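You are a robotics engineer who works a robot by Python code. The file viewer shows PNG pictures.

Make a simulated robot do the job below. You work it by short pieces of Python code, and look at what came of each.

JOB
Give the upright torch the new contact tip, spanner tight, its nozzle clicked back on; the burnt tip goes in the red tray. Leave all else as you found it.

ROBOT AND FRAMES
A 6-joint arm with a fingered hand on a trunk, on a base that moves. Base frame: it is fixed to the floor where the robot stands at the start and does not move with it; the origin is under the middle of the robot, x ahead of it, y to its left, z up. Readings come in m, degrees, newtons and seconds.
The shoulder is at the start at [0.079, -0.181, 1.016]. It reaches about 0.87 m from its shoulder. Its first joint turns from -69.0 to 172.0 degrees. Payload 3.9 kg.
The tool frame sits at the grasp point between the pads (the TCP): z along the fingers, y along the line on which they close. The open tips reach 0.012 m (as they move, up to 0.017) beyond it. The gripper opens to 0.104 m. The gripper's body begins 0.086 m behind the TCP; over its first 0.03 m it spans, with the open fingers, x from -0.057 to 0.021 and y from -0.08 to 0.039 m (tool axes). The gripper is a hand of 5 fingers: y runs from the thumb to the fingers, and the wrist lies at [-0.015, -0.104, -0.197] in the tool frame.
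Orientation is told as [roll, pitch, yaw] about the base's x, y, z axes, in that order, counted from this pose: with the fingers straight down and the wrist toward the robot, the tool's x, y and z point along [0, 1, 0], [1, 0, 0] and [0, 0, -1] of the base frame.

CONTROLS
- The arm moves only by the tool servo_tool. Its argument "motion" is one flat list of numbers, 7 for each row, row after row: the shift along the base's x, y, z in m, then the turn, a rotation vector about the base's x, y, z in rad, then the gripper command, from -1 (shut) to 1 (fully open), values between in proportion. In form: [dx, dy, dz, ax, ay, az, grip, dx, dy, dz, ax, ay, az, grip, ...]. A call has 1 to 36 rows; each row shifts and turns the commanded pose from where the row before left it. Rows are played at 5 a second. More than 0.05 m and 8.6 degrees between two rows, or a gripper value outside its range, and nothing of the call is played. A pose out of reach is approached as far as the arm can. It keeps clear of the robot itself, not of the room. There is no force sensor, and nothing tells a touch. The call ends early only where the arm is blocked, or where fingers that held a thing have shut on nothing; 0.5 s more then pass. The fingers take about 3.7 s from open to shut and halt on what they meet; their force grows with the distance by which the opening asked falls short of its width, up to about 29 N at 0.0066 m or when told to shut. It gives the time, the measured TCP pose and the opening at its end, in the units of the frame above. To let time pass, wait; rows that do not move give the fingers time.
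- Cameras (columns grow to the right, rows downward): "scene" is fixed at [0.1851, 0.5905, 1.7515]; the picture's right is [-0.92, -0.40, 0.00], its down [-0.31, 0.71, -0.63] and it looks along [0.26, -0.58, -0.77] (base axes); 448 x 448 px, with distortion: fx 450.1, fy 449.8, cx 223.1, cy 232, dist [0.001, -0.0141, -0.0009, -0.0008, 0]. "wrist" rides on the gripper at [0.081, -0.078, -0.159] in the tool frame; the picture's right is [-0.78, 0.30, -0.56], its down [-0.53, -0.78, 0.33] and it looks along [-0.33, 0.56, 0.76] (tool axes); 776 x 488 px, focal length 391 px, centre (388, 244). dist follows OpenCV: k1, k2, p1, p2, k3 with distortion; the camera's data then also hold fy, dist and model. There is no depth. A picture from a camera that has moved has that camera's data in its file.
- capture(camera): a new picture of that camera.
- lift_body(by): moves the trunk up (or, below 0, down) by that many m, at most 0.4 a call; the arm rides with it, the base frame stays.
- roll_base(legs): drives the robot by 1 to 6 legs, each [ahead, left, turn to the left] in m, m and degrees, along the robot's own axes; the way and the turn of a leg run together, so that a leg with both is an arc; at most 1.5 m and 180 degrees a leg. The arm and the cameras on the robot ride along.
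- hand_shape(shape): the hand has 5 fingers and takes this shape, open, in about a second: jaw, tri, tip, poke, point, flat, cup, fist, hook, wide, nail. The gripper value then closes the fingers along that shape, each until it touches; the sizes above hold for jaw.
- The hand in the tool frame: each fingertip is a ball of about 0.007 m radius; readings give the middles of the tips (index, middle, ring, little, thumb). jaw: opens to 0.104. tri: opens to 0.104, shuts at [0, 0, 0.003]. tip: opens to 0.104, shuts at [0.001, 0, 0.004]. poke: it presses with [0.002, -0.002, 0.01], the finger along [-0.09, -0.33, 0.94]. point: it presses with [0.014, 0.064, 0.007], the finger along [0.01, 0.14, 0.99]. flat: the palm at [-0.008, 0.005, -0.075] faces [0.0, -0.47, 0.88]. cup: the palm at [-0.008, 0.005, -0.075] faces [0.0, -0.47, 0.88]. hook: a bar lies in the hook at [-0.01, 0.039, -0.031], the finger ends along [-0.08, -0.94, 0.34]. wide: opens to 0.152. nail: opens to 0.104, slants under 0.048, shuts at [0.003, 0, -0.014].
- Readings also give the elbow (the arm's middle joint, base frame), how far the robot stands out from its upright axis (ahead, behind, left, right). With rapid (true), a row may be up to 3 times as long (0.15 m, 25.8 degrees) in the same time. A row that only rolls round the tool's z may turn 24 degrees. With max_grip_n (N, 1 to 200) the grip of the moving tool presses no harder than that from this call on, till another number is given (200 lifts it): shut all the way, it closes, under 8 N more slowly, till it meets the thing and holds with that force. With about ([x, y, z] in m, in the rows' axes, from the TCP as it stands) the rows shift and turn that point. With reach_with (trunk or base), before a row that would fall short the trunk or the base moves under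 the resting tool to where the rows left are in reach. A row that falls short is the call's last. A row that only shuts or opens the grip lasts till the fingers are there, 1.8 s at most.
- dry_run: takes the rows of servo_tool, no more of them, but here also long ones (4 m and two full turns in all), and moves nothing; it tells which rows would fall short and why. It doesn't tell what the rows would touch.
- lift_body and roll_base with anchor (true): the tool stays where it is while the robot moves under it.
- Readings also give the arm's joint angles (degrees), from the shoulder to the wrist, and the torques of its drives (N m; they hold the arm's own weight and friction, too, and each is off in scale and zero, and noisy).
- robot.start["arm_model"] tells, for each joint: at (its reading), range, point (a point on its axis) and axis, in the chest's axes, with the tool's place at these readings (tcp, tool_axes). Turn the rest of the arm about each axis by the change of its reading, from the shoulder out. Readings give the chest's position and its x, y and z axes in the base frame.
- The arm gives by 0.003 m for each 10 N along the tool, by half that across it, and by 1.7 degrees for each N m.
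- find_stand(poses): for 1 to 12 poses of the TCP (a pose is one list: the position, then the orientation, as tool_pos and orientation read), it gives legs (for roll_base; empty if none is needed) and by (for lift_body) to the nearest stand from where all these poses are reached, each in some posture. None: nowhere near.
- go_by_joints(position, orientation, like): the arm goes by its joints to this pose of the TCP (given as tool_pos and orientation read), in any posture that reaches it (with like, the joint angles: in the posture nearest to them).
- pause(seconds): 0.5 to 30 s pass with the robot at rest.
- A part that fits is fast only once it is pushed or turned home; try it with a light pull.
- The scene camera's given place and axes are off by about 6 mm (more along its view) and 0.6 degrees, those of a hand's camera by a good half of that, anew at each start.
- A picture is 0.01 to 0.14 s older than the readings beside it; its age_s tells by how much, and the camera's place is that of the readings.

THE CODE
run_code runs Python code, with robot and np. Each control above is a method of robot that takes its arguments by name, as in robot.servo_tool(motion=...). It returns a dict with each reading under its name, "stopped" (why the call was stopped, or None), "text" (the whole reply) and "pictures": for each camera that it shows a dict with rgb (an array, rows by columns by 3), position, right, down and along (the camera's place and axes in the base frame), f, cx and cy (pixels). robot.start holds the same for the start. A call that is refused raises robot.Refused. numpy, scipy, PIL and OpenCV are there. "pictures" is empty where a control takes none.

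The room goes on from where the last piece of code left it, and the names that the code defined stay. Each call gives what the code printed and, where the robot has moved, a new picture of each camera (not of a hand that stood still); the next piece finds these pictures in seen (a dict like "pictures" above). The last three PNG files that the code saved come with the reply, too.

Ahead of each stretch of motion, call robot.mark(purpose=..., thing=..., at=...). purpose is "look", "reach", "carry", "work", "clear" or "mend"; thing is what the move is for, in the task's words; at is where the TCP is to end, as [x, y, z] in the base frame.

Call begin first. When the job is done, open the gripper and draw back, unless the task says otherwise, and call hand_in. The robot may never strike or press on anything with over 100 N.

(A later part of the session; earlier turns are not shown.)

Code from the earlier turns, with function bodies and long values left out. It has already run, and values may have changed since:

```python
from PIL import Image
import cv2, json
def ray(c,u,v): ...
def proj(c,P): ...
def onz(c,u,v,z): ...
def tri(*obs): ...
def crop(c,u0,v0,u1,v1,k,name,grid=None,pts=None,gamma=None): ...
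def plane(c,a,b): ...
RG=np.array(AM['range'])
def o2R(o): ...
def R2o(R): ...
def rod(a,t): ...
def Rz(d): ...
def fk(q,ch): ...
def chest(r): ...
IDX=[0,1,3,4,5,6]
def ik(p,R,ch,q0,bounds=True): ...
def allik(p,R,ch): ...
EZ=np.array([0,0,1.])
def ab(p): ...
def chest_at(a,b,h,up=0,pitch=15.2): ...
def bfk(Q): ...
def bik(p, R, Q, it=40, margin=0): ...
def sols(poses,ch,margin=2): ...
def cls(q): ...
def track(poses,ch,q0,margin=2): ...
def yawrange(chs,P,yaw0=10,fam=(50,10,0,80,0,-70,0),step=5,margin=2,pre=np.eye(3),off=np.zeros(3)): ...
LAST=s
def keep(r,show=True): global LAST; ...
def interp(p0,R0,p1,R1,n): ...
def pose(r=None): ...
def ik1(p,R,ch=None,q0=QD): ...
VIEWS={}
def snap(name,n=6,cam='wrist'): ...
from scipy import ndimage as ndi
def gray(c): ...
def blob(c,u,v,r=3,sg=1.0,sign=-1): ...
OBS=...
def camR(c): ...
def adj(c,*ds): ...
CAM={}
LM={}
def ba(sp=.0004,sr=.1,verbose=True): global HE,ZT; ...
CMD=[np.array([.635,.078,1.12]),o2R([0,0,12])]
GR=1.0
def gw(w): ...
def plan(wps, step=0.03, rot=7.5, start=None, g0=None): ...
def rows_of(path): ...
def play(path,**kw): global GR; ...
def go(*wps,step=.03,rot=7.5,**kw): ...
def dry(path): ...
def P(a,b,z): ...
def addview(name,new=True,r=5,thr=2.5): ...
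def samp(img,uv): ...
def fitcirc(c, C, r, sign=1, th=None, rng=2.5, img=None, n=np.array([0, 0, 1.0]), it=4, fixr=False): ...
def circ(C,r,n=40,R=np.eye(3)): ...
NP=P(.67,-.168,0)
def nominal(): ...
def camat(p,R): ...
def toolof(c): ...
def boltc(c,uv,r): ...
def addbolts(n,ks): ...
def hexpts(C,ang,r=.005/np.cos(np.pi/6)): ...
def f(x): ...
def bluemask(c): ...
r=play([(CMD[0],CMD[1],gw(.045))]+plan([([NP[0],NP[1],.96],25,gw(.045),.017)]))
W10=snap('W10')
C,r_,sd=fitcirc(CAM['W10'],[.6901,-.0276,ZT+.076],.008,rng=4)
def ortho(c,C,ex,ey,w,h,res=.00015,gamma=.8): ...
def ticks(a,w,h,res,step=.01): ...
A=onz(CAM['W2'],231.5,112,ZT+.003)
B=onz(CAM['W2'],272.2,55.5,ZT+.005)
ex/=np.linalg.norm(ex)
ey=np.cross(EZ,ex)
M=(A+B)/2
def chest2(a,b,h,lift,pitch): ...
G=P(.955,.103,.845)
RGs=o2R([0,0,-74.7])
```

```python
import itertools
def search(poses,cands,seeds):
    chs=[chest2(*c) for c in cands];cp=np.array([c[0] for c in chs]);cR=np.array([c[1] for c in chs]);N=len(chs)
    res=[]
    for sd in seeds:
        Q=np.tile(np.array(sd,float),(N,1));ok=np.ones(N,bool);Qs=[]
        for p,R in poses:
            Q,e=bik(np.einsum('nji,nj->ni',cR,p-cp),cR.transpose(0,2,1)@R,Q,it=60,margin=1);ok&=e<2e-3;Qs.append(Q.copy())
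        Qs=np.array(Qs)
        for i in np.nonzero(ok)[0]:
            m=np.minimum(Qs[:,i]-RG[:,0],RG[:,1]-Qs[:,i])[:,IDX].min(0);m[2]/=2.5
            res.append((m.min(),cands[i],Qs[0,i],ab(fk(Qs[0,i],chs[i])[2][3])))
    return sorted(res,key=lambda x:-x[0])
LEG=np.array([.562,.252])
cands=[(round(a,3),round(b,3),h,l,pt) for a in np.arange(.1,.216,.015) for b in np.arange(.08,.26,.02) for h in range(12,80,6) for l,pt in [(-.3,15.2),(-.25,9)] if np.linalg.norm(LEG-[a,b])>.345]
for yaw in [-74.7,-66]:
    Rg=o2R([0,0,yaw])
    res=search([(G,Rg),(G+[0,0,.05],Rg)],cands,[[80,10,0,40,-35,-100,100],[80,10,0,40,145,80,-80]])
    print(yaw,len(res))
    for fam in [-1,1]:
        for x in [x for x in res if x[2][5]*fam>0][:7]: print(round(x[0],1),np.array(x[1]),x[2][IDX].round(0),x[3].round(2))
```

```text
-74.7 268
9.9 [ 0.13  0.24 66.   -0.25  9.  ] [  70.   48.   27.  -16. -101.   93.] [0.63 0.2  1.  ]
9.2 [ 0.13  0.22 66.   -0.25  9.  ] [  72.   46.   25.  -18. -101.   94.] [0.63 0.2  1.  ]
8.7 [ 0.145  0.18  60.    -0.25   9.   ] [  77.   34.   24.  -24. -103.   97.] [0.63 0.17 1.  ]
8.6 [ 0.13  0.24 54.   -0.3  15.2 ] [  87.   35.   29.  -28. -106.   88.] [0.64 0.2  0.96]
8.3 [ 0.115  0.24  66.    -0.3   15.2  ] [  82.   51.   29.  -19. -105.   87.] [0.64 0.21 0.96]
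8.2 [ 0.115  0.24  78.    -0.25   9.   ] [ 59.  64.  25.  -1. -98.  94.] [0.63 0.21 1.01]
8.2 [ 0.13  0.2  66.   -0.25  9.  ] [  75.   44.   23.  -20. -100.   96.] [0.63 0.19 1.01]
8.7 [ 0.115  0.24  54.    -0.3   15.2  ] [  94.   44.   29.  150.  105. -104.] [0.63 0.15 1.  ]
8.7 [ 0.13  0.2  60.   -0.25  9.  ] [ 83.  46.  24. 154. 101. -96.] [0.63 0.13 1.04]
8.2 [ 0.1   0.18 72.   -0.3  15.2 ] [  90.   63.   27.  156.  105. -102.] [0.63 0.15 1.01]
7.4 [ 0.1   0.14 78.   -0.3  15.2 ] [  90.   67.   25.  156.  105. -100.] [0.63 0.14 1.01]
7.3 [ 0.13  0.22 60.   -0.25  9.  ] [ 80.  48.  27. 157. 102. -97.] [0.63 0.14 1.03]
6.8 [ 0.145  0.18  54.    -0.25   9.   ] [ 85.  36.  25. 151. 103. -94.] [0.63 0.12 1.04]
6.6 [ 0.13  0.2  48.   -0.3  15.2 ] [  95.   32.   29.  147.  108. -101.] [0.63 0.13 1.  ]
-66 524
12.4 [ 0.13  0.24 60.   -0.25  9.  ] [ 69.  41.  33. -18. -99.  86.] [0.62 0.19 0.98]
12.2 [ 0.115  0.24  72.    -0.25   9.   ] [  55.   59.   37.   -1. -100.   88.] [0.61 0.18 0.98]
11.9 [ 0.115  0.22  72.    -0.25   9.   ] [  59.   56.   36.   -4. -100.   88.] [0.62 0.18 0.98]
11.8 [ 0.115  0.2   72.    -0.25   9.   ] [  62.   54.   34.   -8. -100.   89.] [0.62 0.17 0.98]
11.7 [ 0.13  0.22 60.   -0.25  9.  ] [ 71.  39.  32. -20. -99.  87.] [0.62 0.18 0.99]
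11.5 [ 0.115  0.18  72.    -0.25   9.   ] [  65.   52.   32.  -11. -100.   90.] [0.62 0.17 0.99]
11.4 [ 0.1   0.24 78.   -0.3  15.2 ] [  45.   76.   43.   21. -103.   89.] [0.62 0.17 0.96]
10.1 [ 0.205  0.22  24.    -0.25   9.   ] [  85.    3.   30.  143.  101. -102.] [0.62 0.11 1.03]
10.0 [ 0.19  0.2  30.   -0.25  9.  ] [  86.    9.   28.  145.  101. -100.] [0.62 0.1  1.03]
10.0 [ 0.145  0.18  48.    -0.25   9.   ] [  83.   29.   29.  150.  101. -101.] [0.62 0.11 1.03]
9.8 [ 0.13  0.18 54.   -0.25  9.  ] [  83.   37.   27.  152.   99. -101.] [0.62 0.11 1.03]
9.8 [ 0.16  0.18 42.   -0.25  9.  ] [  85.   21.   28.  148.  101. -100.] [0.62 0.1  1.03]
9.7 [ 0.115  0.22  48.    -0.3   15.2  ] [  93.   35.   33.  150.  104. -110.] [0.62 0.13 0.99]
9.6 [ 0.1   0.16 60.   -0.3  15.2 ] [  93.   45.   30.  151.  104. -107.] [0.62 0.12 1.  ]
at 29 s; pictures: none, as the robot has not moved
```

```python
for uv in [(338,262),(360,252),(333,335),(345,370),(440,420)]: print(ab(onz(CAM['S'],*uv,1.0))-[.057,.165,0])
def sim(path,ch=None,q0=None,every=3):
    ch=ch or chest(LAST);q=np.array(LAST['joint angles'] if q0 is None else q0)
    T=track([(a,b) for a,b,*_ in path],ch,q,margin=1)
    for i,(q,e) in enumerate(T):
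        if i%every==0 or i==len(T)-1 or e>2e-3: print(i,q[IDX].round(0),round(e,3),'el',ab(fk(q,ch)[2][3]).round(2))
    return T[-1][0]
path=plan([(P(.67,-.17,1.02),20,gw(.045)),(P(.68,-.21,1.15),-30,gw(.045))])
q=sim(path)
ch1=chest2(.185,.175,46,0,0);p1,R1,_=fk(q,ch1);print(ab(p1),R2o(R1))
for pt in [3,9,12]:
    ch2=chest2(.185,.175,46,-.22,pt);print(pt,ik1(p1-[0,0,.22],R1,ch2,q))
    print('   ',ik1(G,RGs,ch2,[80,10,0,40,-35,-100,100]))
dry(path)
```

```text
[ 0.1169 -0.206   1.    ]
[ 0.0726 -0.2412  1.    ]
[ 0.12   -0.0381  1.    ]
[0.0968 0.0248 1.    ]
[-0.0568  0.08    1.    ]
0 [ 37.  17.  75.  25. -76. -15.] 0.0 el [ 0.28 -0.11  1.1 ]
3 [ 40.  17.  80.  17. -83.  -3.] 0.0 el [ 0.29 -0.11  1.11]
6 [ 45.  14.  80.   1. -90.  14.] 0.0 el [ 0.32 -0.09  1.13]
9 [ 54.  11.  72. -14. -96.  30.] 0.0 el [ 0.35 -0.07  1.17]
[0.9117 0.2104 1.153 ] [-0.013  -0.2267  3.8721]
3 (array([ 55.4,  11.1,   0. ,  77.2, -13.6, -98.6,  29.3]), np.float64(0.0))
    (array([ 81.5,  14.6,   0. ,   3.3, -32.4, -91.8, 107.7]), np.float64(0.319))
9 (array([  58.1,   12.5,    0. ,   85.8,  -12.3, -103.9,   28.6]), np.float64(0.0))
    (array([  75.7,   15.7,    0. ,   27.5,  -30.1, -104. ,  100.5]), np.float64(0.0002))
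12 (array([  59.8,   13.2,    0. ,   89.7,  -11.6, -106.5,   28.3]), np.float64(0.0))
    (array([  73.7,   16.6,    0. ,   38. ,  -29.3, -109. ,   97.6]), np.float64(0.0))
every row is in reach
fingertips at the last pose, as now bent (base frame): [[0.739, -0.071, 1.146], [0.73, -0.086, 1.146], [0.69, -0.082, 1.206], [0.683, -0.092, 1.211], [0.681, -0.048, 1.147]]
at 29 s; pictures: scene, wrist
```

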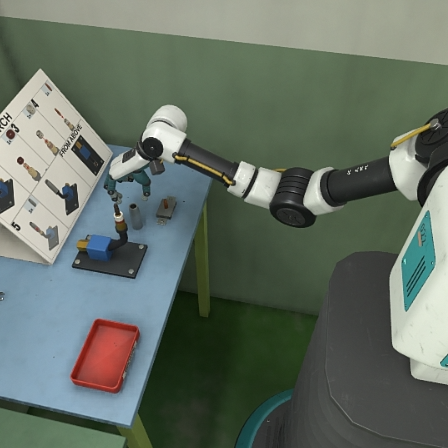

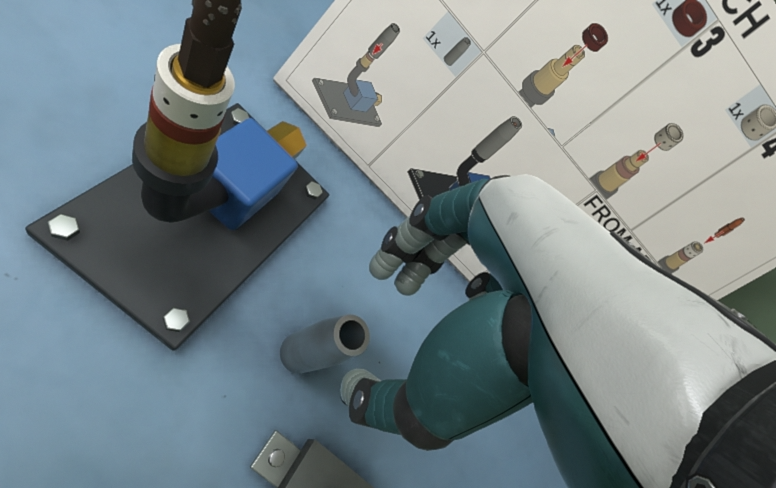

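```python
def leg(a,b,h):
    x,y,h0=LAST['robot x, y, heading'];d=P(a,b,0)-[x,y,0];t=h-h0
    d=Rz(-h0-t/2)@d/np.sinc(t/360);return [float(d[0]),float(d[1]),float(t)]
def sync():
    CMD[0],CMD[1]=pose()
robot.mark(purpose='reach',thing='spanner',at=[float(x) for x in G])
path=plan([(P(.67,-.175,1.02),18,gw(.045)),(P(.665,-.245,1.15),-45,gw(.045))])
q=sim(path,every=20)
r=play(path)
if not r['stopped']:
    r=keep(robot.roll_base(legs=[leg(.185,.175,46)]));sync();print(r['text']);print(ab(CMD[0]),ab(np.array(r['elbow'])),ab(np.r_[r['robot x, y, heading'][:2],0]))
```

```text
0 [ 37.  17.  75.  24. -76. -15.] 0.0 el [ 0.28 -0.11  1.1 ]
11 [ 55.  12.  69. -20. -98.  41.] 0.0 el [ 0.35 -0.08  1.18]
stopped: None | t 31.5 pos [0.7011, -0.1001, 1.149] ori [0.0, -0.1, -44.9] w 0.0461 q [55.1, 12.1, 0.0, 69.7, -20.4, -98.7, 40.7]
   off cmd mm [-0.3  1.3 -1. ] deg [-0.07 -0.07  0.1 ]
stopped: None | t 33.9 pos [0.8647, 0.3606, 1.149] ori [0.0, 0.1, -11.1] w 0.0461 q [55.2, 12.2, 0.0, 69.5, -20.3, -98.7, 40.7]
time: 33.9
tool_pos: [0.8647, 0.3606, 1.149]
orientation: [0.0, 0.1, -11.1]
width: 0.0461
shape: tri
fingertips: [[0.0091, 0.0304, 0.0039], [-0.0079, 0.0296, 0.0038], [-0.0249, -0.0072, -0.0554], [-0.0367, -0.0087, -0.0616], [0.0002, -0.0313, 0.0031]]
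joint angles: [55.2, 12.2, 0.0, 69.5, -20.3, -98.7, 40.7]
joint torques: [19.05, 2.75, -0.14, 6.25, -1.11, 0.47, -0.01]
elbow: [0.5272, 0.2499, 1.1714]
trunk travel left (down, up): [-0.438, 0.019]
robot x, y, heading: [0.1402, 0.2142, 46.2]
stands out: [0.652, 0.298, 0.284, 0.479]
chest position: [0.1284, 0.1898, 1.3352]
chest axes: [[0.6947, 0.7193, -0.0036], [-0.7193, 0.6947, 0.0027], [0.0045, 0.0007, 1.0]]
[0.9208 0.1729 1.149 ] [0.5676 0.1348 1.1714] [0.1817 0.1804 0.    ]
at 34 s; pictures: scene, wrist
```

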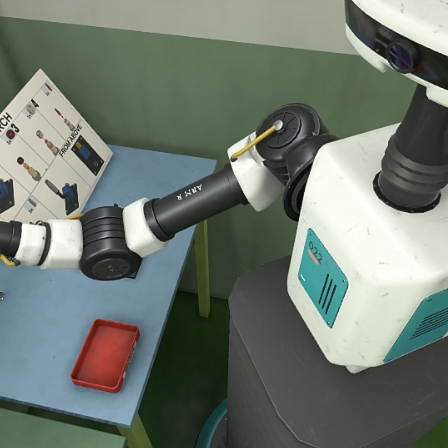

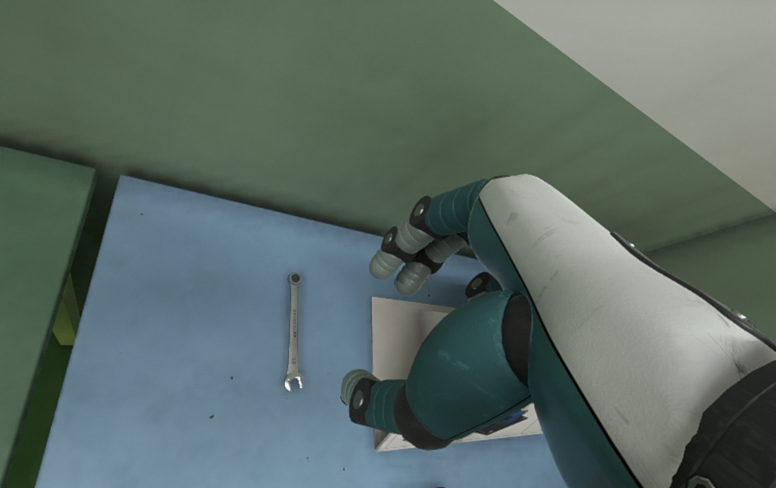

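```python
W11=snap('W11');print(list(addview('W11')));ba()
print('tray',ab(tri((CAM['W3'],168,184),(CAM['S'],97,320))[0]),ab(tri((CAM['W3'],103,53),(CAM['S'],71,378))[0]))
for a,z in [(.90,1.13),(.915,1.13),(.93,1.13)]:
    p1=P(a,.108,z);q,e=ik1(p1,RGs,None,[70,10,0,40,-35,-100,90]);print(a,q,e)
    for l,pt in [(-.2,0),(-.2,8),(-.2,12),(-.24,12)]:
        ch2=chest2(.182,.18,46.2,l,pt);q2,e=ik1(p1+[0,0,l],RGs,ch2,q);print('   ',l,pt,q2,e,ab(fk(q2,ch2)[2][3]))
crop(W11,260,260,330,400,8,'a.png',grid=10)
```

```text
['k4', 'k6', 'k7', 'k8', 'k17']
cost 50.7 n 207 HE mm [ 1.5965 -2.5361  2.5571] deg [0.0496 0.2016 0.3465] sd [1.8193 1.4006 2.4072] zt 0.8507 0.0031
W6 12 [ 0.02 -0.31  0.18] [-0.05  0.02  0.06] med 0.05 []
W7 17 [-0.17  0.91  0.59] [-0.07  0.03 -0.01] med 0.09 []
W8 6 [ 0.1  -0.19  0.09] [ 0.02 -0.02  0.05] med 0.11 []
W9 4 [ 0.07 -0.2  -1.33] [ 0.03 -0.07  0.02] med 0.08 []
W10 6 [-0.18 -0.16  0.6 ] [0.04 0.06 0.05] med 0.12 []
W11 5 [ 0.1  -0.11  0.12] [ 0.12  0.05 -0.03] med 0.06 []
b1 [0.6257 0.113  0.865 ] [0.9 1.  3.1]
b2 [0.6408 0.0384 0.8652] [0.9 1.  3.1]
b3 [0.7589 0.1403 0.8656] [1.2 1.  3.5]
top [0.6503 0.0792 1.0583] [1.  1.  3.1]
cn [ 0.607  -0.3479  0.849 ] [1.7 1.3 3.4]
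bd [ 1.0475 -0.2125  1.1175] [1.8 1.5 3.2]
b4 [0.775  0.0656 0.8642] [1.1 1.  3.2]
h1 [0.6408 0.0775 1.0149] [1.  1.  3.1]
tray [0.662  0.1243 0.874 ] [0.6651 0.2579 0.878 ]
0.9 [  66.7   13.1    0.    39.2  -33.1 -114.    96.2] 0.0206
    -0.2 0 [  67.4   13.8    0.    37.   -32.6 -113.6   96.4] 0.0 [0.5913 0.146  1.041 ]
    -0.2 8 [  66.8   15.8    0.    55.7  -32.5 -114.    90.3] 0.1987 [0.6126 0.147  0.9894]
    -0.2 12 [  68.    16.7    0.    62.7  -32.8 -114.    87.7] 0.2859 [0.624  0.1487 0.9702]
    -0.24 12 [  68.    16.7    0.    62.7  -32.8 -114.    87.7] 0.2859 [0.624  0.1487 0.9302]
0.915 [  71.7   13.2    0.    29.   -33.  -110.1   98.6] 0.0
    -0.2 0 [  73.    13.9    0.    25.7  -32.7 -108.3   99.1] 0.0 [0.5979 0.15   1.0716]
    -0.2 8 [  69.9   16.     0.    49.3  -32.2 -114.    91.7] 0.1203 [0.6189 0.15   1.0053]
    -0.2 12 [  70.6   17.     0.    57.1  -32.2 -114.    89. ] 0.2141 [0.6301 0.1509 0.9833]
    -0.24 12 [  70.6   17.     0.    57.1  -32.2 -114.    89. ] 0.2141 [0.6301 0.1509 0.9433]
0.93 [ 83.2  13.2   0.    5.7 -34.  -99.6 104.7] 0.0002
    -0.2 0 [  78.8   14.     0.    14.   -33.1 -102.4  101.9] 0.0626 [0.6022 0.1523 1.1038]
    -0.2 8 [  73.6   16.1    0.    41.8  -32.1 -114.    93.4] 0.0319 [0.6251 0.1536 1.0246]
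    -0.2 12 [  73.6   17.1    0.    50.8  -31.9 -114.    90.3] 0.1362 [0.6359 0.1543 0.9985]
    -0.24 12 [  73.6   17.1    0.    50.8  -31.9 -114.    90.3] 0.1362 [0.6359 0.1543 0.9585]
at 34 s; pictures: a.png
```

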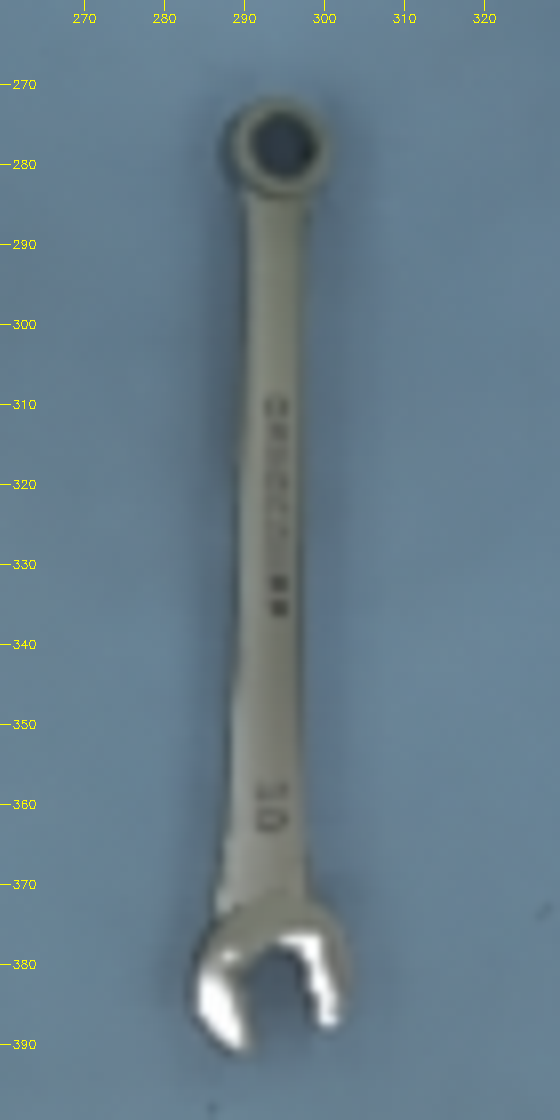

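```python
for a,y in [(.955,-45),(.955,-52),(.965,-45)]:
    p1=P(a,.115,1.13);R1=o2R([0,0,y]);q,e=ik1(p1,R1,None,[70,10,0,40,-35,-100,90]);print(a,y,q,e)
    for l,pt in [(-.2,4),(-.2,8),(-.2,12)]:
        ch2=chest2(.182,.18,46.2,l,pt);q2,e=ik1(p1+[0,0,l],R1,ch2,q);print('   ',l,pt,q2,e,ab(fk(q2,ch2)[2][3]))
```

```text
0.955 -45 [ 66.9  14.7   0.   38.7 -30.4 -96.3  71.7] 0.0
    -0.2 4 [  66.5   16.5    0.    47.2  -28.7 -100.2   69.2] 0.0002 [0.6051 0.1372 1.0135]
    -0.2 8 [  66.6   17.7    0.    55.8  -27.5 -104.5   67. ] 0.0 [0.6159 0.1365 0.9901]
    -0.2 12 [  67.5   18.9    0.    63.   -26.5 -108.4   65.2] 0.0 [0.6271 0.1362 0.97  ]
0.955 -52 [ 71.2  14.1   0.   29.8 -32.5 -96.4  79.6] 0.0
    -0.2 4 [  69.9   15.8    0.    40.3  -30.8 -101.    76.3] 0.0 [0.6092 0.1447 1.0308]
    -0.2 8 [  69.5   16.9    0.    50.   -29.8 -105.7   73.6] 0.0 [0.6199 0.1446 1.004 ]
    -0.2 12 [  70.    18.1    0.    57.9  -28.9 -109.8   71.3] 0.0 [0.6309 0.1441 0.9814]
0.965 -45 [ 70.2  14.8   0.   31.9 -31.  -93.   73.1] 0.0
    -0.2 4 [ 69.2  16.5   0.   41.9 -29.  -97.5  70.1] 0.0 [0.6095 0.1402 1.0276]
    -0.2 8 [  68.8   17.7    0.    51.4  -27.7 -102.2   67.6] 0.0 [0.6201 0.1394 1.0011]
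    -0.2 12 [  69.4   18.9    0.    59.1  -26.6 -106.3   65.7] 0.0 [0.6311 0.139  0.9792]
at 34 s; pictures: none, as the robot has not moved
```

```python
r=keep(robot.hand_shape(shape='nail'));print(r['fingertips'])
r=go((P(.957,.118,1.13),-50,gw(.022)));print(r['fingertips'])
if not r['stopped']:
    r=keep(robot.lift_body(by=-.2));sync();print(r['text']);print(ab(CMD[0]),ab(np.array(r['elbow'])))
W12=snap('W12');print(list(addview('W12')))
```

```text
stopped: None | t 34.8 pos [0.8638, 0.3609, 1.1497] ori [0.0, 0.0, -11.1] w 0.0992 q [55.1, 12.2, 0.0, 69.7, -20.3, -98.8, 40.7]
[[0.0002, 0.058, 0.0018], [-0.0088, -0.0031, -0.0443], [-0.0249, -0.0072, -0.0554], [-0.0367, -0.0087, -0.0616], [0.0003, -0.0593, 0.002]]
stopped: None | t 36.8 pos [0.9117, 0.3139, 1.131] ori [-0.1, 0.0, -50.1] w 0.0204 q [70.5, 13.7, 0.0, 31.9, -32.5, -96.6, 77.6]
   off cmd mm [ 0.1 -0.5  1. ] deg [-0.06  0.08 -0.1 ]
[[0.0036, 0.0137, -0.0149], [-0.0087, -0.0038, -0.0481], [-0.0249, -0.0072, -0.0554], [-0.0355, -0.0082, -0.0628], [0.0027, -0.0158, -0.0159]]
stopped: None | t 40.0 pos [0.9089, 0.3146, 0.9327] ori [0.0, 0.0, -50.1] w 0.0216 q [68.8, 15.5, 0.0, 51.2, -30.7, -105.7, 72.0]
time: 40.0
tool_pos: [0.9089, 0.3146, 0.9327]
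orientation: [0.0, 0.0, -50.1]
width: 0.0216
shape: nail
fingertips: [[0.0037, 0.0186, -0.0131], [-0.0096, -0.0037, -0.0462], [-0.0251, -0.0069, -0.0552], [-0.0362, -0.0086, -0.0624], [0.0021, -0.0185, -0.0151]]
joint angles: [68.8, 15.5, 0.0, 51.2, -30.7, -105.7, 72.0]
joint torques: [19.31, 2.92, -0.08, 5.82, -1.2, 0.32, 0.05]
elbow: [0.5747, 0.2669, 1.002]
trunk travel left (down, up): [-0.238, 0.219]
robot x, y, heading: [0.1402, 0.2142, 46.2]
stands out: [0.669, 0.298, 0.284, 0.542]
chest position: [0.1504, 0.2141, 1.1337]
chest axes: [[0.6888, 0.7135, -0.1281], [-0.7192, 0.6948, 0.0028], [0.091, 0.0902, 0.9918]]
[0.9544 0.1188 0.9327] [0.6176 0.1416 1.002 ]
['k7']
at 40 s; pictures: scene, wrist
```

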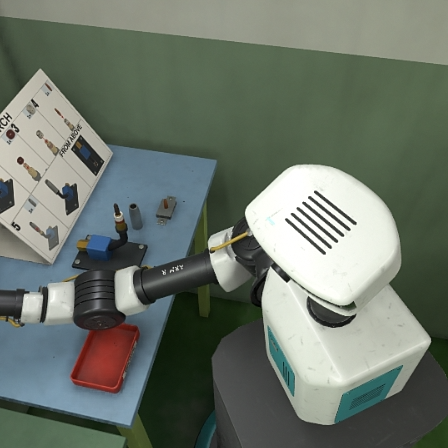

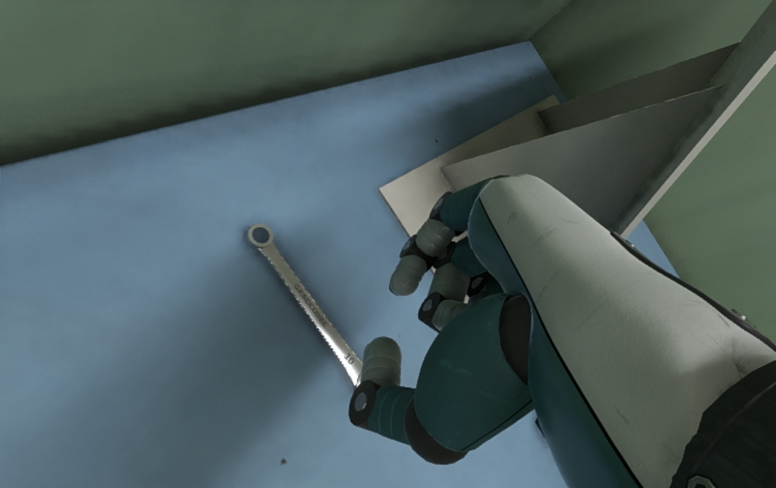

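```python
ba()
print(LM['k17'],proj(CAM['W12'],LM['k17']))
Image.fromarray(np.vstack([ticks(ortho(CAM[n],M+[0,0,.001],ex,ey,.17,.04),.17,.04,.00015) for n in ['W2','W11','W12']])).save('a.png')
crop(W12,235,210,295,270,16,'b.png',grid=10,gamma=.8)
pp,RR=toolof(CAM['W12']);ft=np.array(LAST['fingertips'])@RR.T+pp
crop(W12,330,220,470,430,5,'c.png',grid=10,gamma=.6,pts=proj(CAM['W12'],ft))
ch=chest(LAST);print(chest2(.1817,.1804,46.2,-.2,7.4)[0],ch[0])
for a in [.945,.955,.965]:
    for z in [.87,.842]:
        print(a,z,ik1(P(a,.104,z),RGs,ch,[70,10,0,40,-35,-100,90]), ik1(P(a,.104,z),RGs,chest2(.1817,.1804,46.2,-.235,10.1),[70,10,0,40,-35,-100,90]))
```

```text
cost 51.5 n 209 HE mm [ 1.0016 -2.8172  2.1543] deg [0.0467 0.1774 0.3397] sd [1.7244 1.2031 2.3075] zt 0.8508 0.003
W7 17 [-0.16  0.91  0.6 ] [-0.07  0.03 -0.  ] med 0.09 []
W8 6 [ 0.08 -0.2   0.07] [ 0.03 -0.02  0.05] med 0.11 []
W9 4 [ 0.05 -0.21 -1.38] [ 0.03 -0.08  0.03] med 0.08 []
W10 6 [-0.19 -0.17  0.57] [0.04 0.06 0.05] med 0.13 []
W11 5 [0.13 0.02 0.13] [ 0.06  0.06 -0.06] med 0.07 []
W12 1 [-0.11 -0.11  0.03] [ 0.03 -0.02  0.02] med 0.01 []
b1 [0.6251 0.1137 0.8651] [0.6 0.6 3. ]
b2 [0.6402 0.039  0.8653] [0.6 0.6 3. ]
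b3 [0.7582 0.141  0.8657] [1.  0.6 3.4]
top [0.6498 0.0798 1.0584] [0.7 0.6 3. ]
cn [ 0.6064 -0.3471  0.8492] [1.5 1.  3.3]
bd [ 1.0469 -0.2117  1.1174] [1.6 1.2 3.1]
b4 [0.7743 0.0663 0.8643] [0.9 0.6 3.2]
h1 [0.6402 0.0782 1.015 ] [0.7 0.6 3. ]
[1.001  0.5015 0.8508] [-223.1834  331.967 ]
[0.1463 0.2192 1.1327] [0.1504 0.2141 1.1337]
0.945 0.87 (array([  73.5,   15.2,    0. ,   29.3,  -30.4, -105.3,  100.3]), np.float64(0.0)) (array([  74.7,   17. ,    0. ,   39.1,  -30.7, -112.1,   94.9]), np.float64(0.0))
0.945 0.842 (array([  72.4,   15. ,    0. ,   26.3,  -29.7, -102. ,  102.7]), np.float64(0.0001)) (array([  72.5,   16.8,    0. ,   38.3,  -29.5, -109.8,   97. ]), np.float64(0.0))
0.955 0.87 (array([  78.9,   15.2,    0. ,   18.5,  -31.1, -100.3,  102.7]), np.float64(0.0)) (array([  78.1,   17. ,    0. ,   32.4,  -31. , -108.8,   96.2]), np.float64(0.0))
0.955 0.842 (array([ 79.6,  14.9,   0. ,  11.8, -31. , -95.3, 106. ]), np.float64(0.0002)) (array([  76. ,   16.8,    0. ,   31.3,  -29.9, -106.4,   98.3]), np.float64(0.0))
0.965 0.87 (array([ 88.1,  15.1,   0. ,   3. , -32.8, -91.9, 107.1]), np.float64(0.0262)) (array([  82.6,   16.9,    0. ,   23.5,  -31.6, -104.6,   98.2]), np.float64(0.0002))
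0.965 0.842 (array([ 84.4,  15.2,   0. ,   3. , -32.1, -90.4, 108.2]), np.float64(0.2814)) (array([  80.9,   16.8,    0. ,   21.8,  -30.7, -101.9,  100.3]), np.float64(0.0002))
at 40 s; pictures: a.png, b.png, c.png
```

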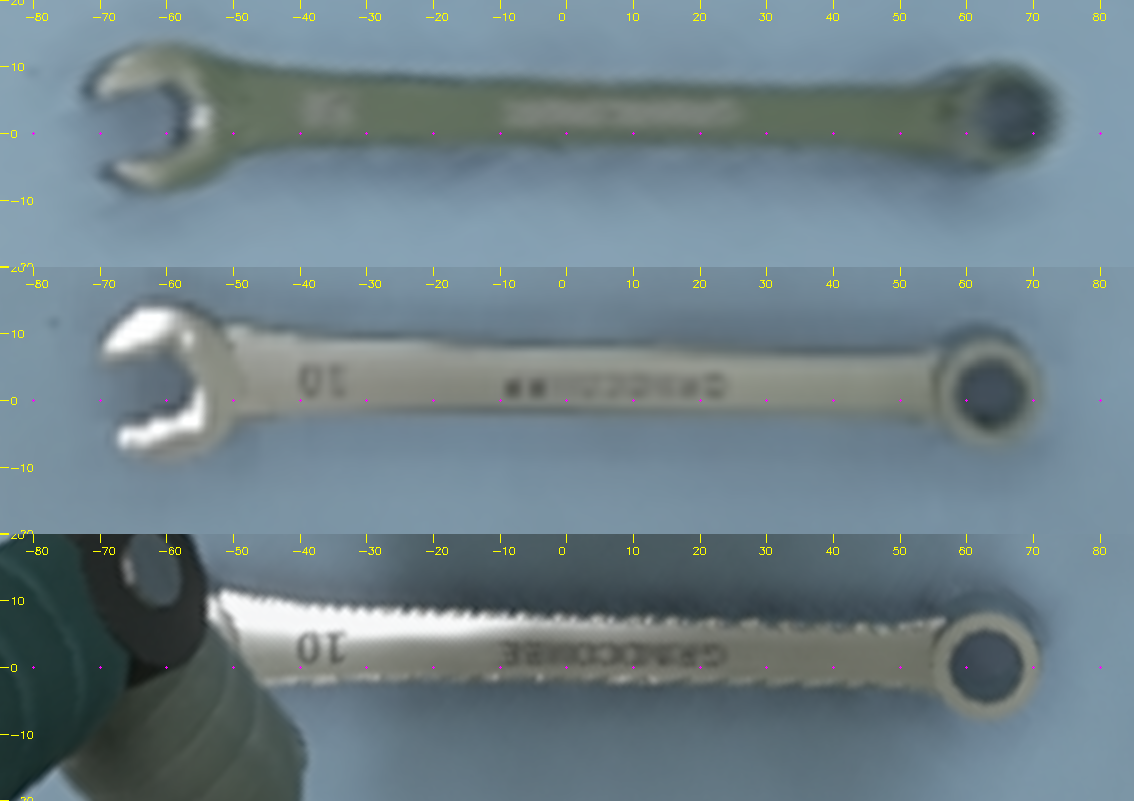

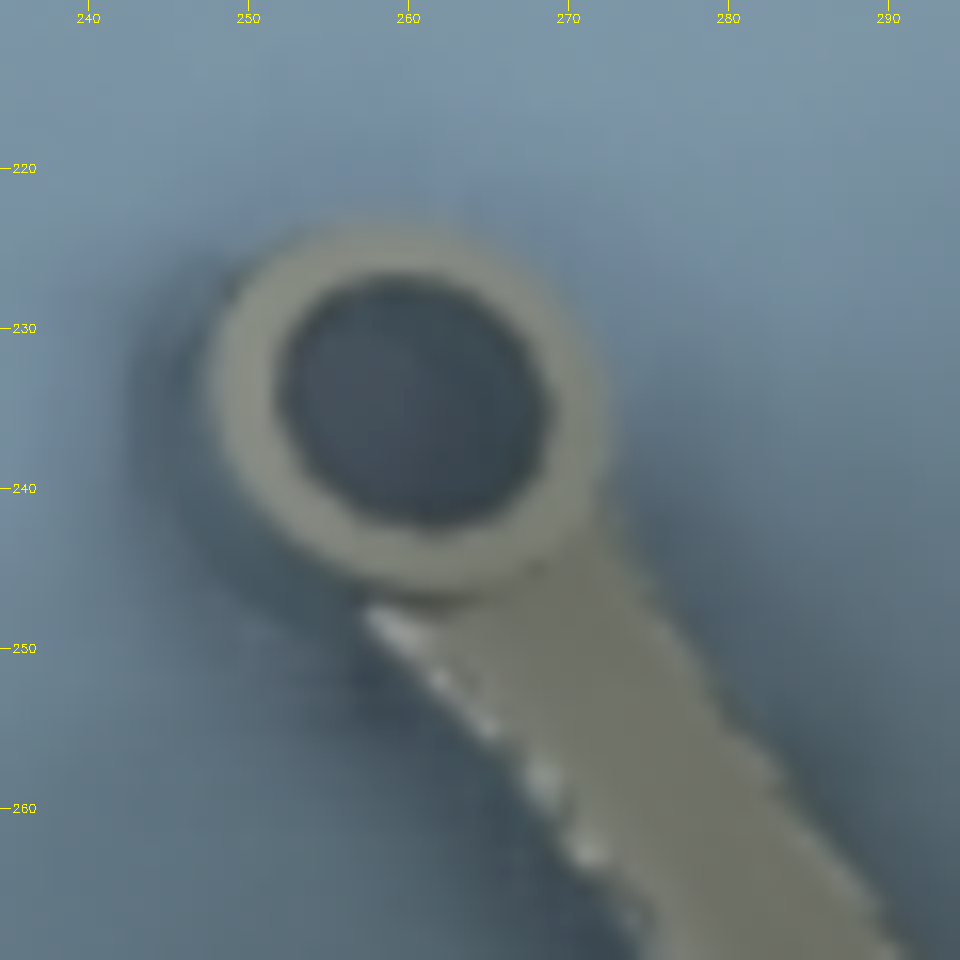

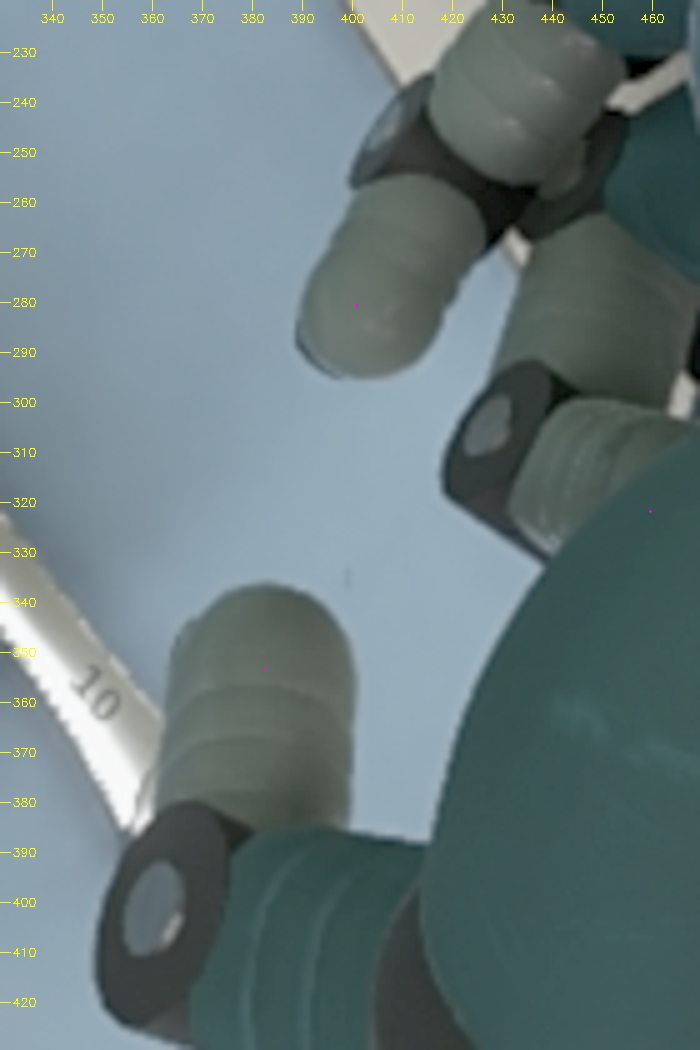

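```python
for n,uv in dict(W2=(272.8,54.8),W11=(294.7,277.6),W12=(260.3,234.6)).items(): OBS[n]['s_ring']=uv
for n,uv in dict(W2=(240,97.8),W11=(293.4,360.6),W12=(348.6,358.3)).items(): OBS[n]['s_ten']=uv
OBS['W11']['bf']=(372.3,297);OBS['W12']['bf']=(379,188.6);OBS['W11'].pop('bf');OBS['W12'].pop('bf')
for n,uv in dict(W12=(399,335),W11=(327.6,373.5),W2=(266.3,129)).items():
    b=blob(VIEWS[n],*uv);print(b)
    if b: OBS[n]['k30']=b[:2]
for n,uv in dict(W12=(436,141),W11=(428,295)).items():
    b=blob(VIEWS[n],*uv);print(b,onz(CAM[n],*uv,ZT))
    if b: OBS[n]['k31']=b[:2]
ba()
SR=LM['s_ring'].copy();ST=LM['s_ten'].copy();sx=(SR-ST)*[1,1,0];sx/=np.linalg.norm(sx);sh=np.degrees(np.arctan2(sx[1],sx[0]));print(sh,SR[2]-ZT,ST[2]-ZT,np.linalg.norm(SR-ST))
SPAN0=(SR.copy(),sh)
Gp=SR-sx*.083;Gt=Gp-sx*.003;print(Gt,ab(Gt))
path=plan([([Gt[0],Gt[1],.885],sh-90,gw(.022),.015),([Gt[0],Gt[1],.858],sh-90,gw(.022),.01)])
sim(path);dry(path)
```

```text
(np.float64(399.1043958489929), np.float64(335.17055637262393), np.float64(4.819170212192688))
(np.float64(327.7540512314449), np.float64(373.3871905622854), np.float64(2.8239758594746434))
(np.float64(266.37381251362774), np.float64(129.02928683523814), np.float64(3.341624759245036))
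(np.float64(436.1375985603242), np.float64(140.76464768596196), np.float64(10.818937548564946)) [1.0408 0.1054 0.8508]
(np.float64(428.4685104016316), np.float64(294.9361445724689), np.float64(8.082779727132504)) [1.0407 0.1072 0.8508]
cost 53.9 n 221 HE mm [ 1.0118 -3.002   2.2438] deg [0.0388 0.1672 0.3437] sd [1.7287 1.1787 2.3123] zt 0.8509 0.003
W7 17 [-0.15  0.92  0.6 ] [-0.06  0.03  0.  ] med 0.09 []
W8 6 [ 0.07 -0.2   0.07] [ 0.03 -0.02  0.06] med 0.11 []
W9 4 [ 0.05 -0.21 -1.41] [ 0.03 -0.08  0.03] med 0.08 []
W10 6 [-0.19 -0.18  0.56] [0.04 0.06 0.06] med 0.13 []
W11 9 [0.1  0.01 0.08] [ 0.06  0.08 -0.04] med 0.09 []
W12 5 [-0.14 -0.08  0.15] [ 0.02 -0.09 -0.05] med 0.04 []
b1 [0.6252 0.1138 0.8652] [0.6 0.6 3. ]
b2 [0.6403 0.0392 0.8654] [0.6 0.6 3.1]
b3 [0.7583 0.1411 0.8658] [1.  0.6 3.4]
top [0.6499 0.0799 1.0584] [0.7 0.6 3. ]
cn [ 0.6064 -0.3469  0.8493] [1.5 0.9 3.3]
bd [ 1.047  -0.2117  1.1173] [1.6 1.1 3.1]
b4 [0.7744 0.0664 0.8643] [0.8 0.5 3.2]
s_ring [0.9893 0.3219 0.8582] [0.7 0.6 3.1]
s_ten [0.8934 0.2969 0.8551] [0.6 0.6 3.1]
h1 [0.6404 0.0783 1.015 ] [0.6 0.6 3. ]
14.619227576144937 0.0073582069276892925 0.004248662489369837 0.09911884238356962
[0.9061 0.3002 0.8582] [0.9487 0.1053 0.8582]
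0 [  70.   15.   46.  -31. -106.   79.] 0.0 el [0.62 0.15 1.01]
3 [  77.   15.   26.  -31. -105.  101.] 0.0 el [0.63 0.15 1.05]
6 [  76.   15.   23.  -30. -102.  103.] 0.0 el [0.63 0.15 1.04]
every row is in reach
fingertips at the last pose, as now bent (base frame): [[0.915, 0.283, 0.868], [0.898, 0.302, 0.902], [0.882, 0.3, 0.91], [0.871, 0.299, 0.917], [0.905, 0.319, 0.87]]
at 40 s; pictures: scene, wrist
```

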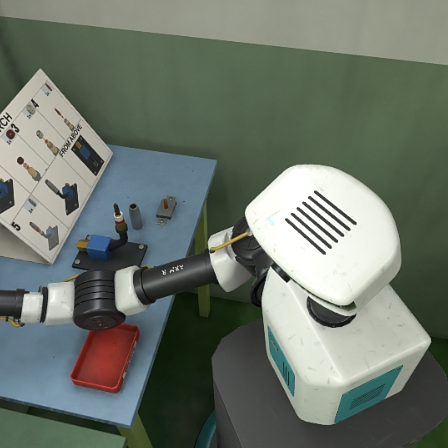

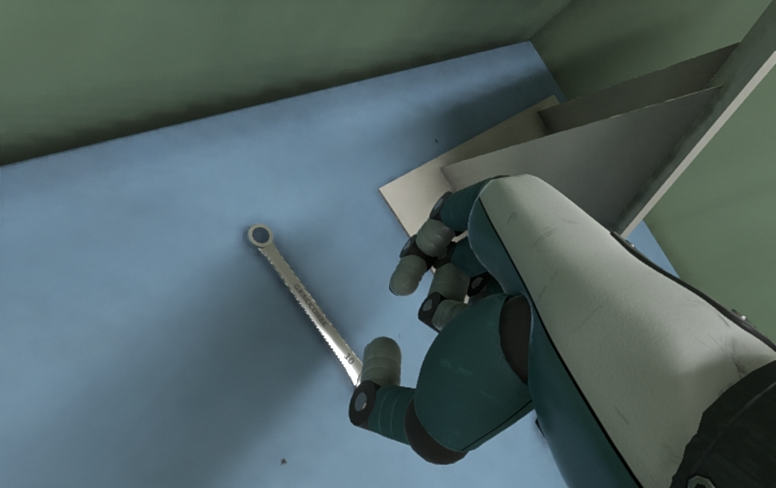

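```python
robot.mark(purpose='reach',thing='spanner',at=[float(Gt[0]),float(Gt[1]),.844])
path=plan([([Gt[0],Gt[1],.88],sh-90,gw(.022),.015),([Gt[0],Gt[1],.852],sh-90,gw(.022),.01)])
r=play(path);print(r['fingertips'],r['joint torques'],r['chest position'])
W13=snap('W13');print(list(addview('W13')))
cc=adj(W13,HE);C,r_,sd=fitcirc(cc,SR,.0055,rng=4);print(C,r_,sd);OBS['W13']['s_ring']=tuple(proj(cc,C))
ba(verbose=False);pp,RR=toolof(CAM['W13']);print(pp,R2o(RR),ZT,LM['s_ring'],RR.T@(LM['s_ring']-pp),RR.T@(LM['s_ten']-pp))
ft=np.array(LAST['fingertips'])@RR.T+pp
crop(W13,150,150,470,430,4,'a.png',grid=10,gamma=.7,pts=proj(CAM['W13'],ft))
u,v=OBS['W13']['s_ring']
Image.fromarray(ticks(ortho(CAM['W13'],LM['s_ring'],sx,np.cross(EZ,sx),.024,.024,.00003),.024,.024,.00003,.002)).save('b.png')
```

```text
stopped: None | t 42.4 pos [0.9074, 0.2993, 0.8497] ori [0.0, 0.0, -75.1] w 0.0216 q [74.5, 14.8, 0.0, 24.0, -30.5, -102.0, 103.1]
   off cmd mm [ 1.3 -0.9 -2.3] deg [0.   0.   0.28]
[[0.0037, 0.0186, -0.0131], [-0.0096, -0.0037, -0.0462], [-0.0251, -0.0069, -0.0552], [-0.0362, -0.0086, -0.0624], [0.0021, -0.0185, -0.0151]] [20.08, 2.26, -0.08, 6.32, -1.37, -0.2, 0.0] [0.1509, 0.2143, 1.1337]
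[]
[0.9893 0.3209 0.8582] 0.0055905742407663835 6.899932552647141e-05
[0.9082 0.3013 0.8504] [  0.0276  -0.1315 -75.0189] 0.8509964572955528 [0.989  0.3217 0.8584] [ 0.0834  0.0012 -0.008 ] [-0.0157  0.0006 -0.0048]
at 42 s; pictures: scene, wrist, a.png, b.png
```

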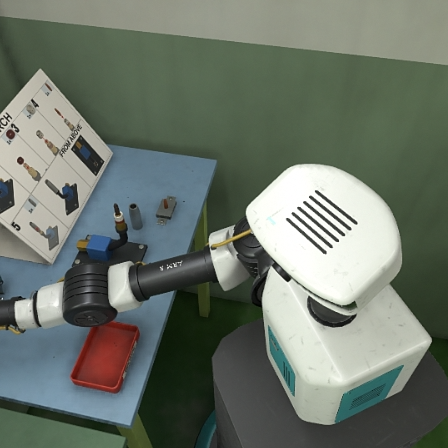

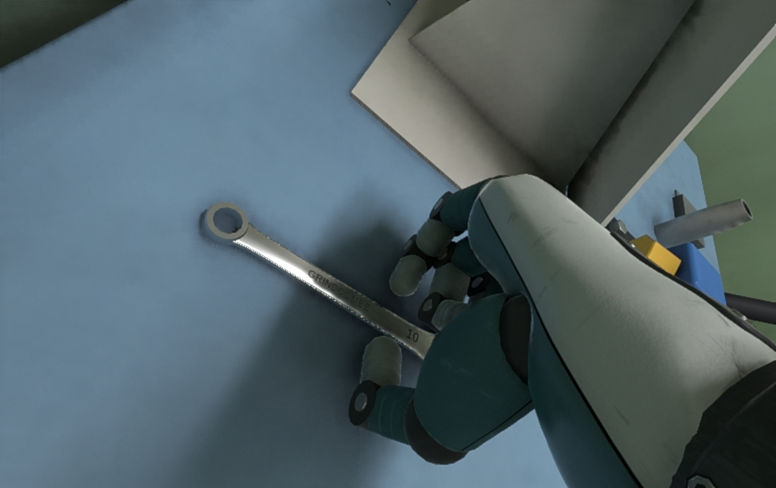

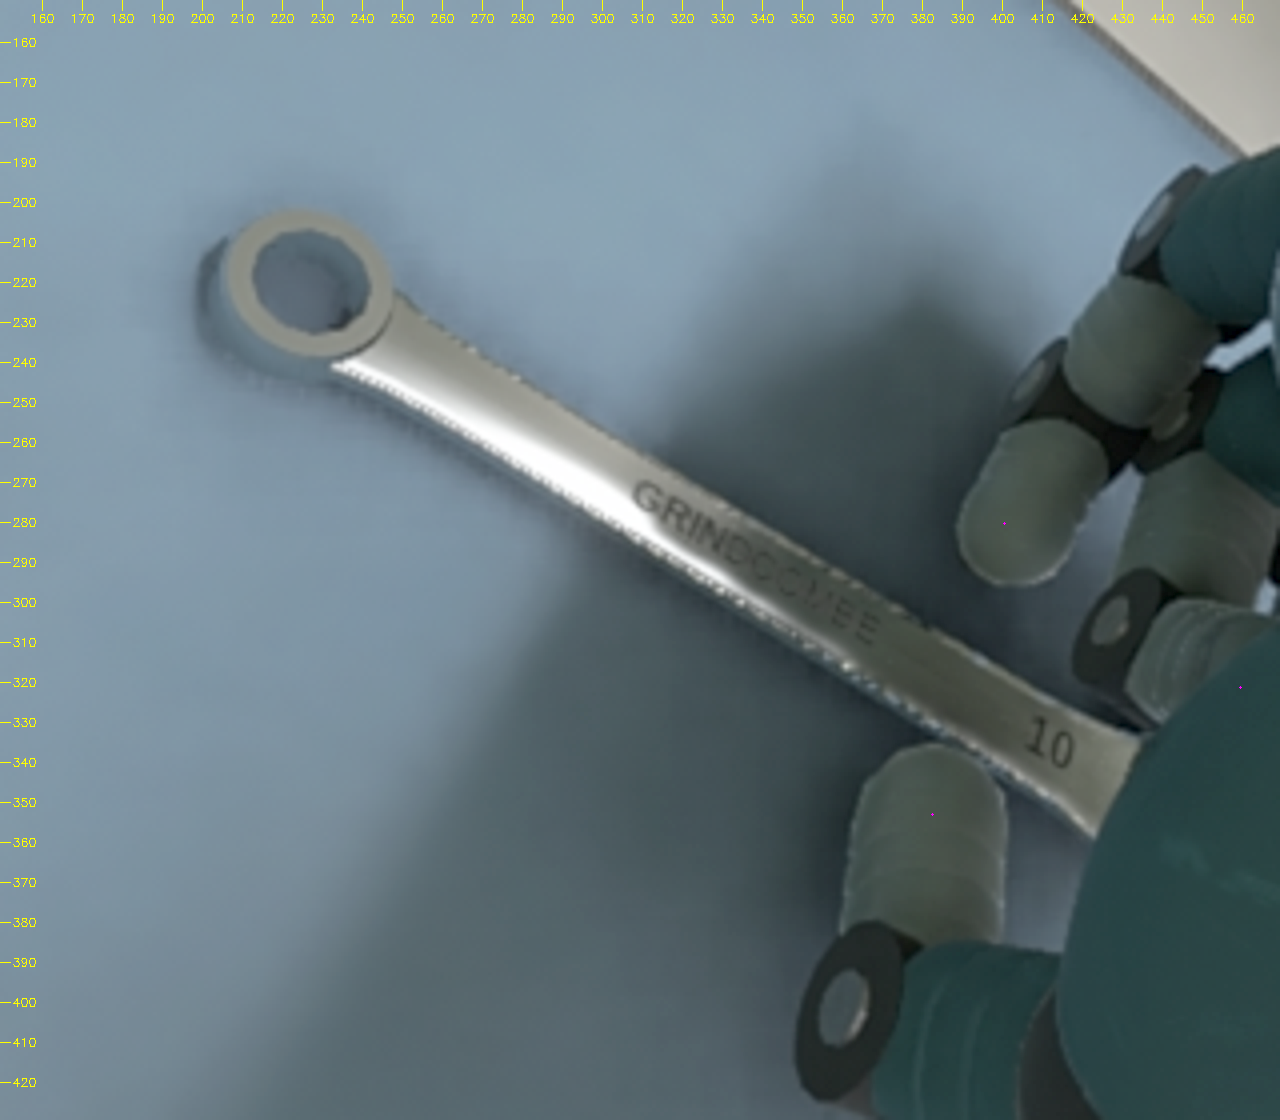

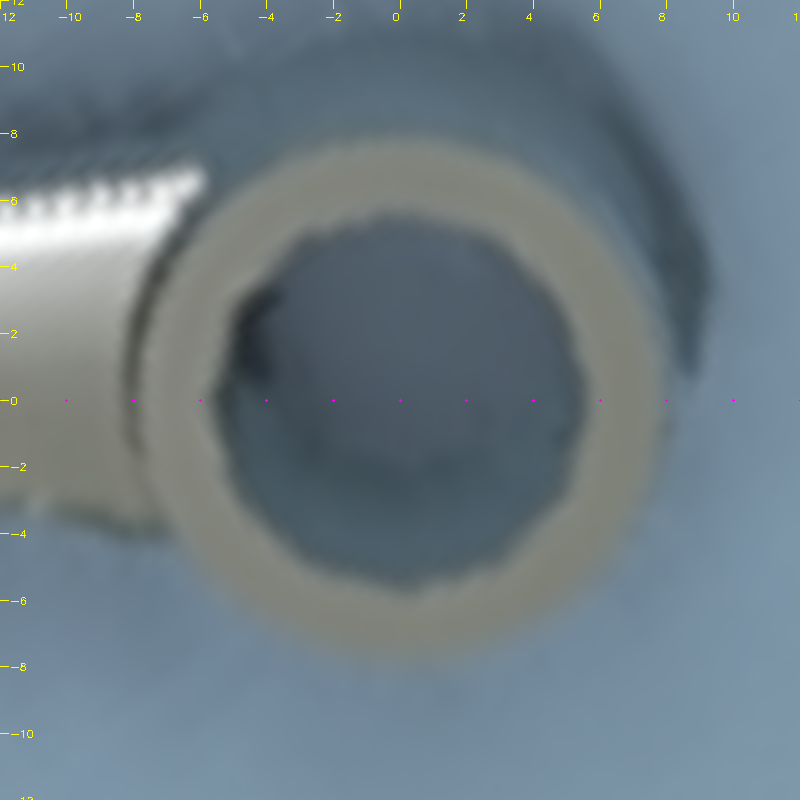

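```python
OBS['W13']['s_ten']=(411.8,335.2)
CMD[0]=np.array([.9079,.3006,.8501])
def force(r,r0):
    # external force estimate on the tool (world) from torque change
    q=np.array(r['joint angles'],float)[None];a,b,Pj,A=bfk(q);cp,cR=chest(r)
    J=np.cross(A[0],a[0]-Pj[0])
    dt=(np.array(r['joint torques'])-np.array(r0['joint torques']))[IDX]
    w=1/np.array([.5,.4,.3,.08,.08,.05])
    F=np.linalg.lstsq(J*w[:,None],-dt*w,rcond=None)[0];return (cR@F).round(1)
r0=LAST
r=go((CMD[0]+[.0002,-.0005,-.007],None,None,.0035));print(r['fingertips'],r['joint torques'],force(r,r0))
```

```text
stopped: None | t 43.4 pos [0.9082, 0.2987, 0.8441] ori [0.0, -0.1, -75.1] w 0.0218 q [74.6, 14.8, 0.0, 22.6, -30.4, -100.8, 103.8]
   off cmd mm [ 0.1 -1.4  1. ] deg [-0.1  -0.03  0.28]
[[0.0031, 0.0179, -0.0137], [-0.0096, -0.0037, -0.0462], [-0.0251, -0.0069, -0.0552], [-0.0362, -0.0086, -0.0624], [0.0021, -0.0185, -0.0151]] [19.86, 3.03, -0.03, 5.35, -1.1, -0.1, 0.02] [-0.8  0.7  2.3]
at 43 s; pictures: scene, wrist
```

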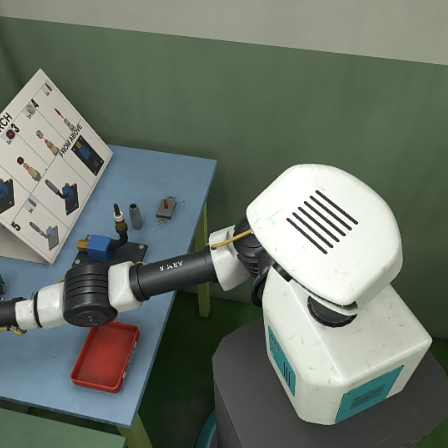

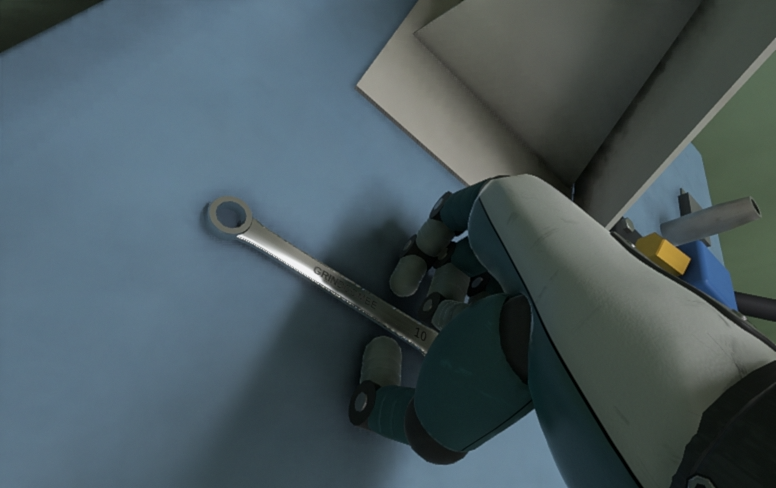

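```python
p_=CMD[0]+[0,0,-.0015]
r=play([(p_,CMD[1],GR),(p_,CMD[1],-1.0)],max_grip_n=5);print(r['fingertips'],r['joint torques'],force(r,r0))
W14=snap('W14')
crop(W14,180,170,470,430,4,'a.png',grid=10,gamma=.6)
```

```text
stopped: None | t 45.1 pos [0.9083, 0.2983, 0.8431] ori [0.1, -0.1, -75.1] w 0.0072 q [74.5, 14.9, 0.0, 22.8, -30.5, -100.8, 103.8]
   off cmd mm [ 0.2 -1.8  1.5] deg [-0.07 -0.12  0.28]
[[0.003, 0.01, -0.0138], [-0.0088, -0.0043, -0.0524], [-0.0251, -0.0068, -0.059], [-0.0358, -0.0085, -0.0661], [0.0025, -0.0127, -0.015]] [18.36, 1.67, -0.07, 4.94, -0.54, -0.16, -0.1] [ 0.4 -0.5  4.4]
at 45 s; pictures: scene, wrist, a.png
```

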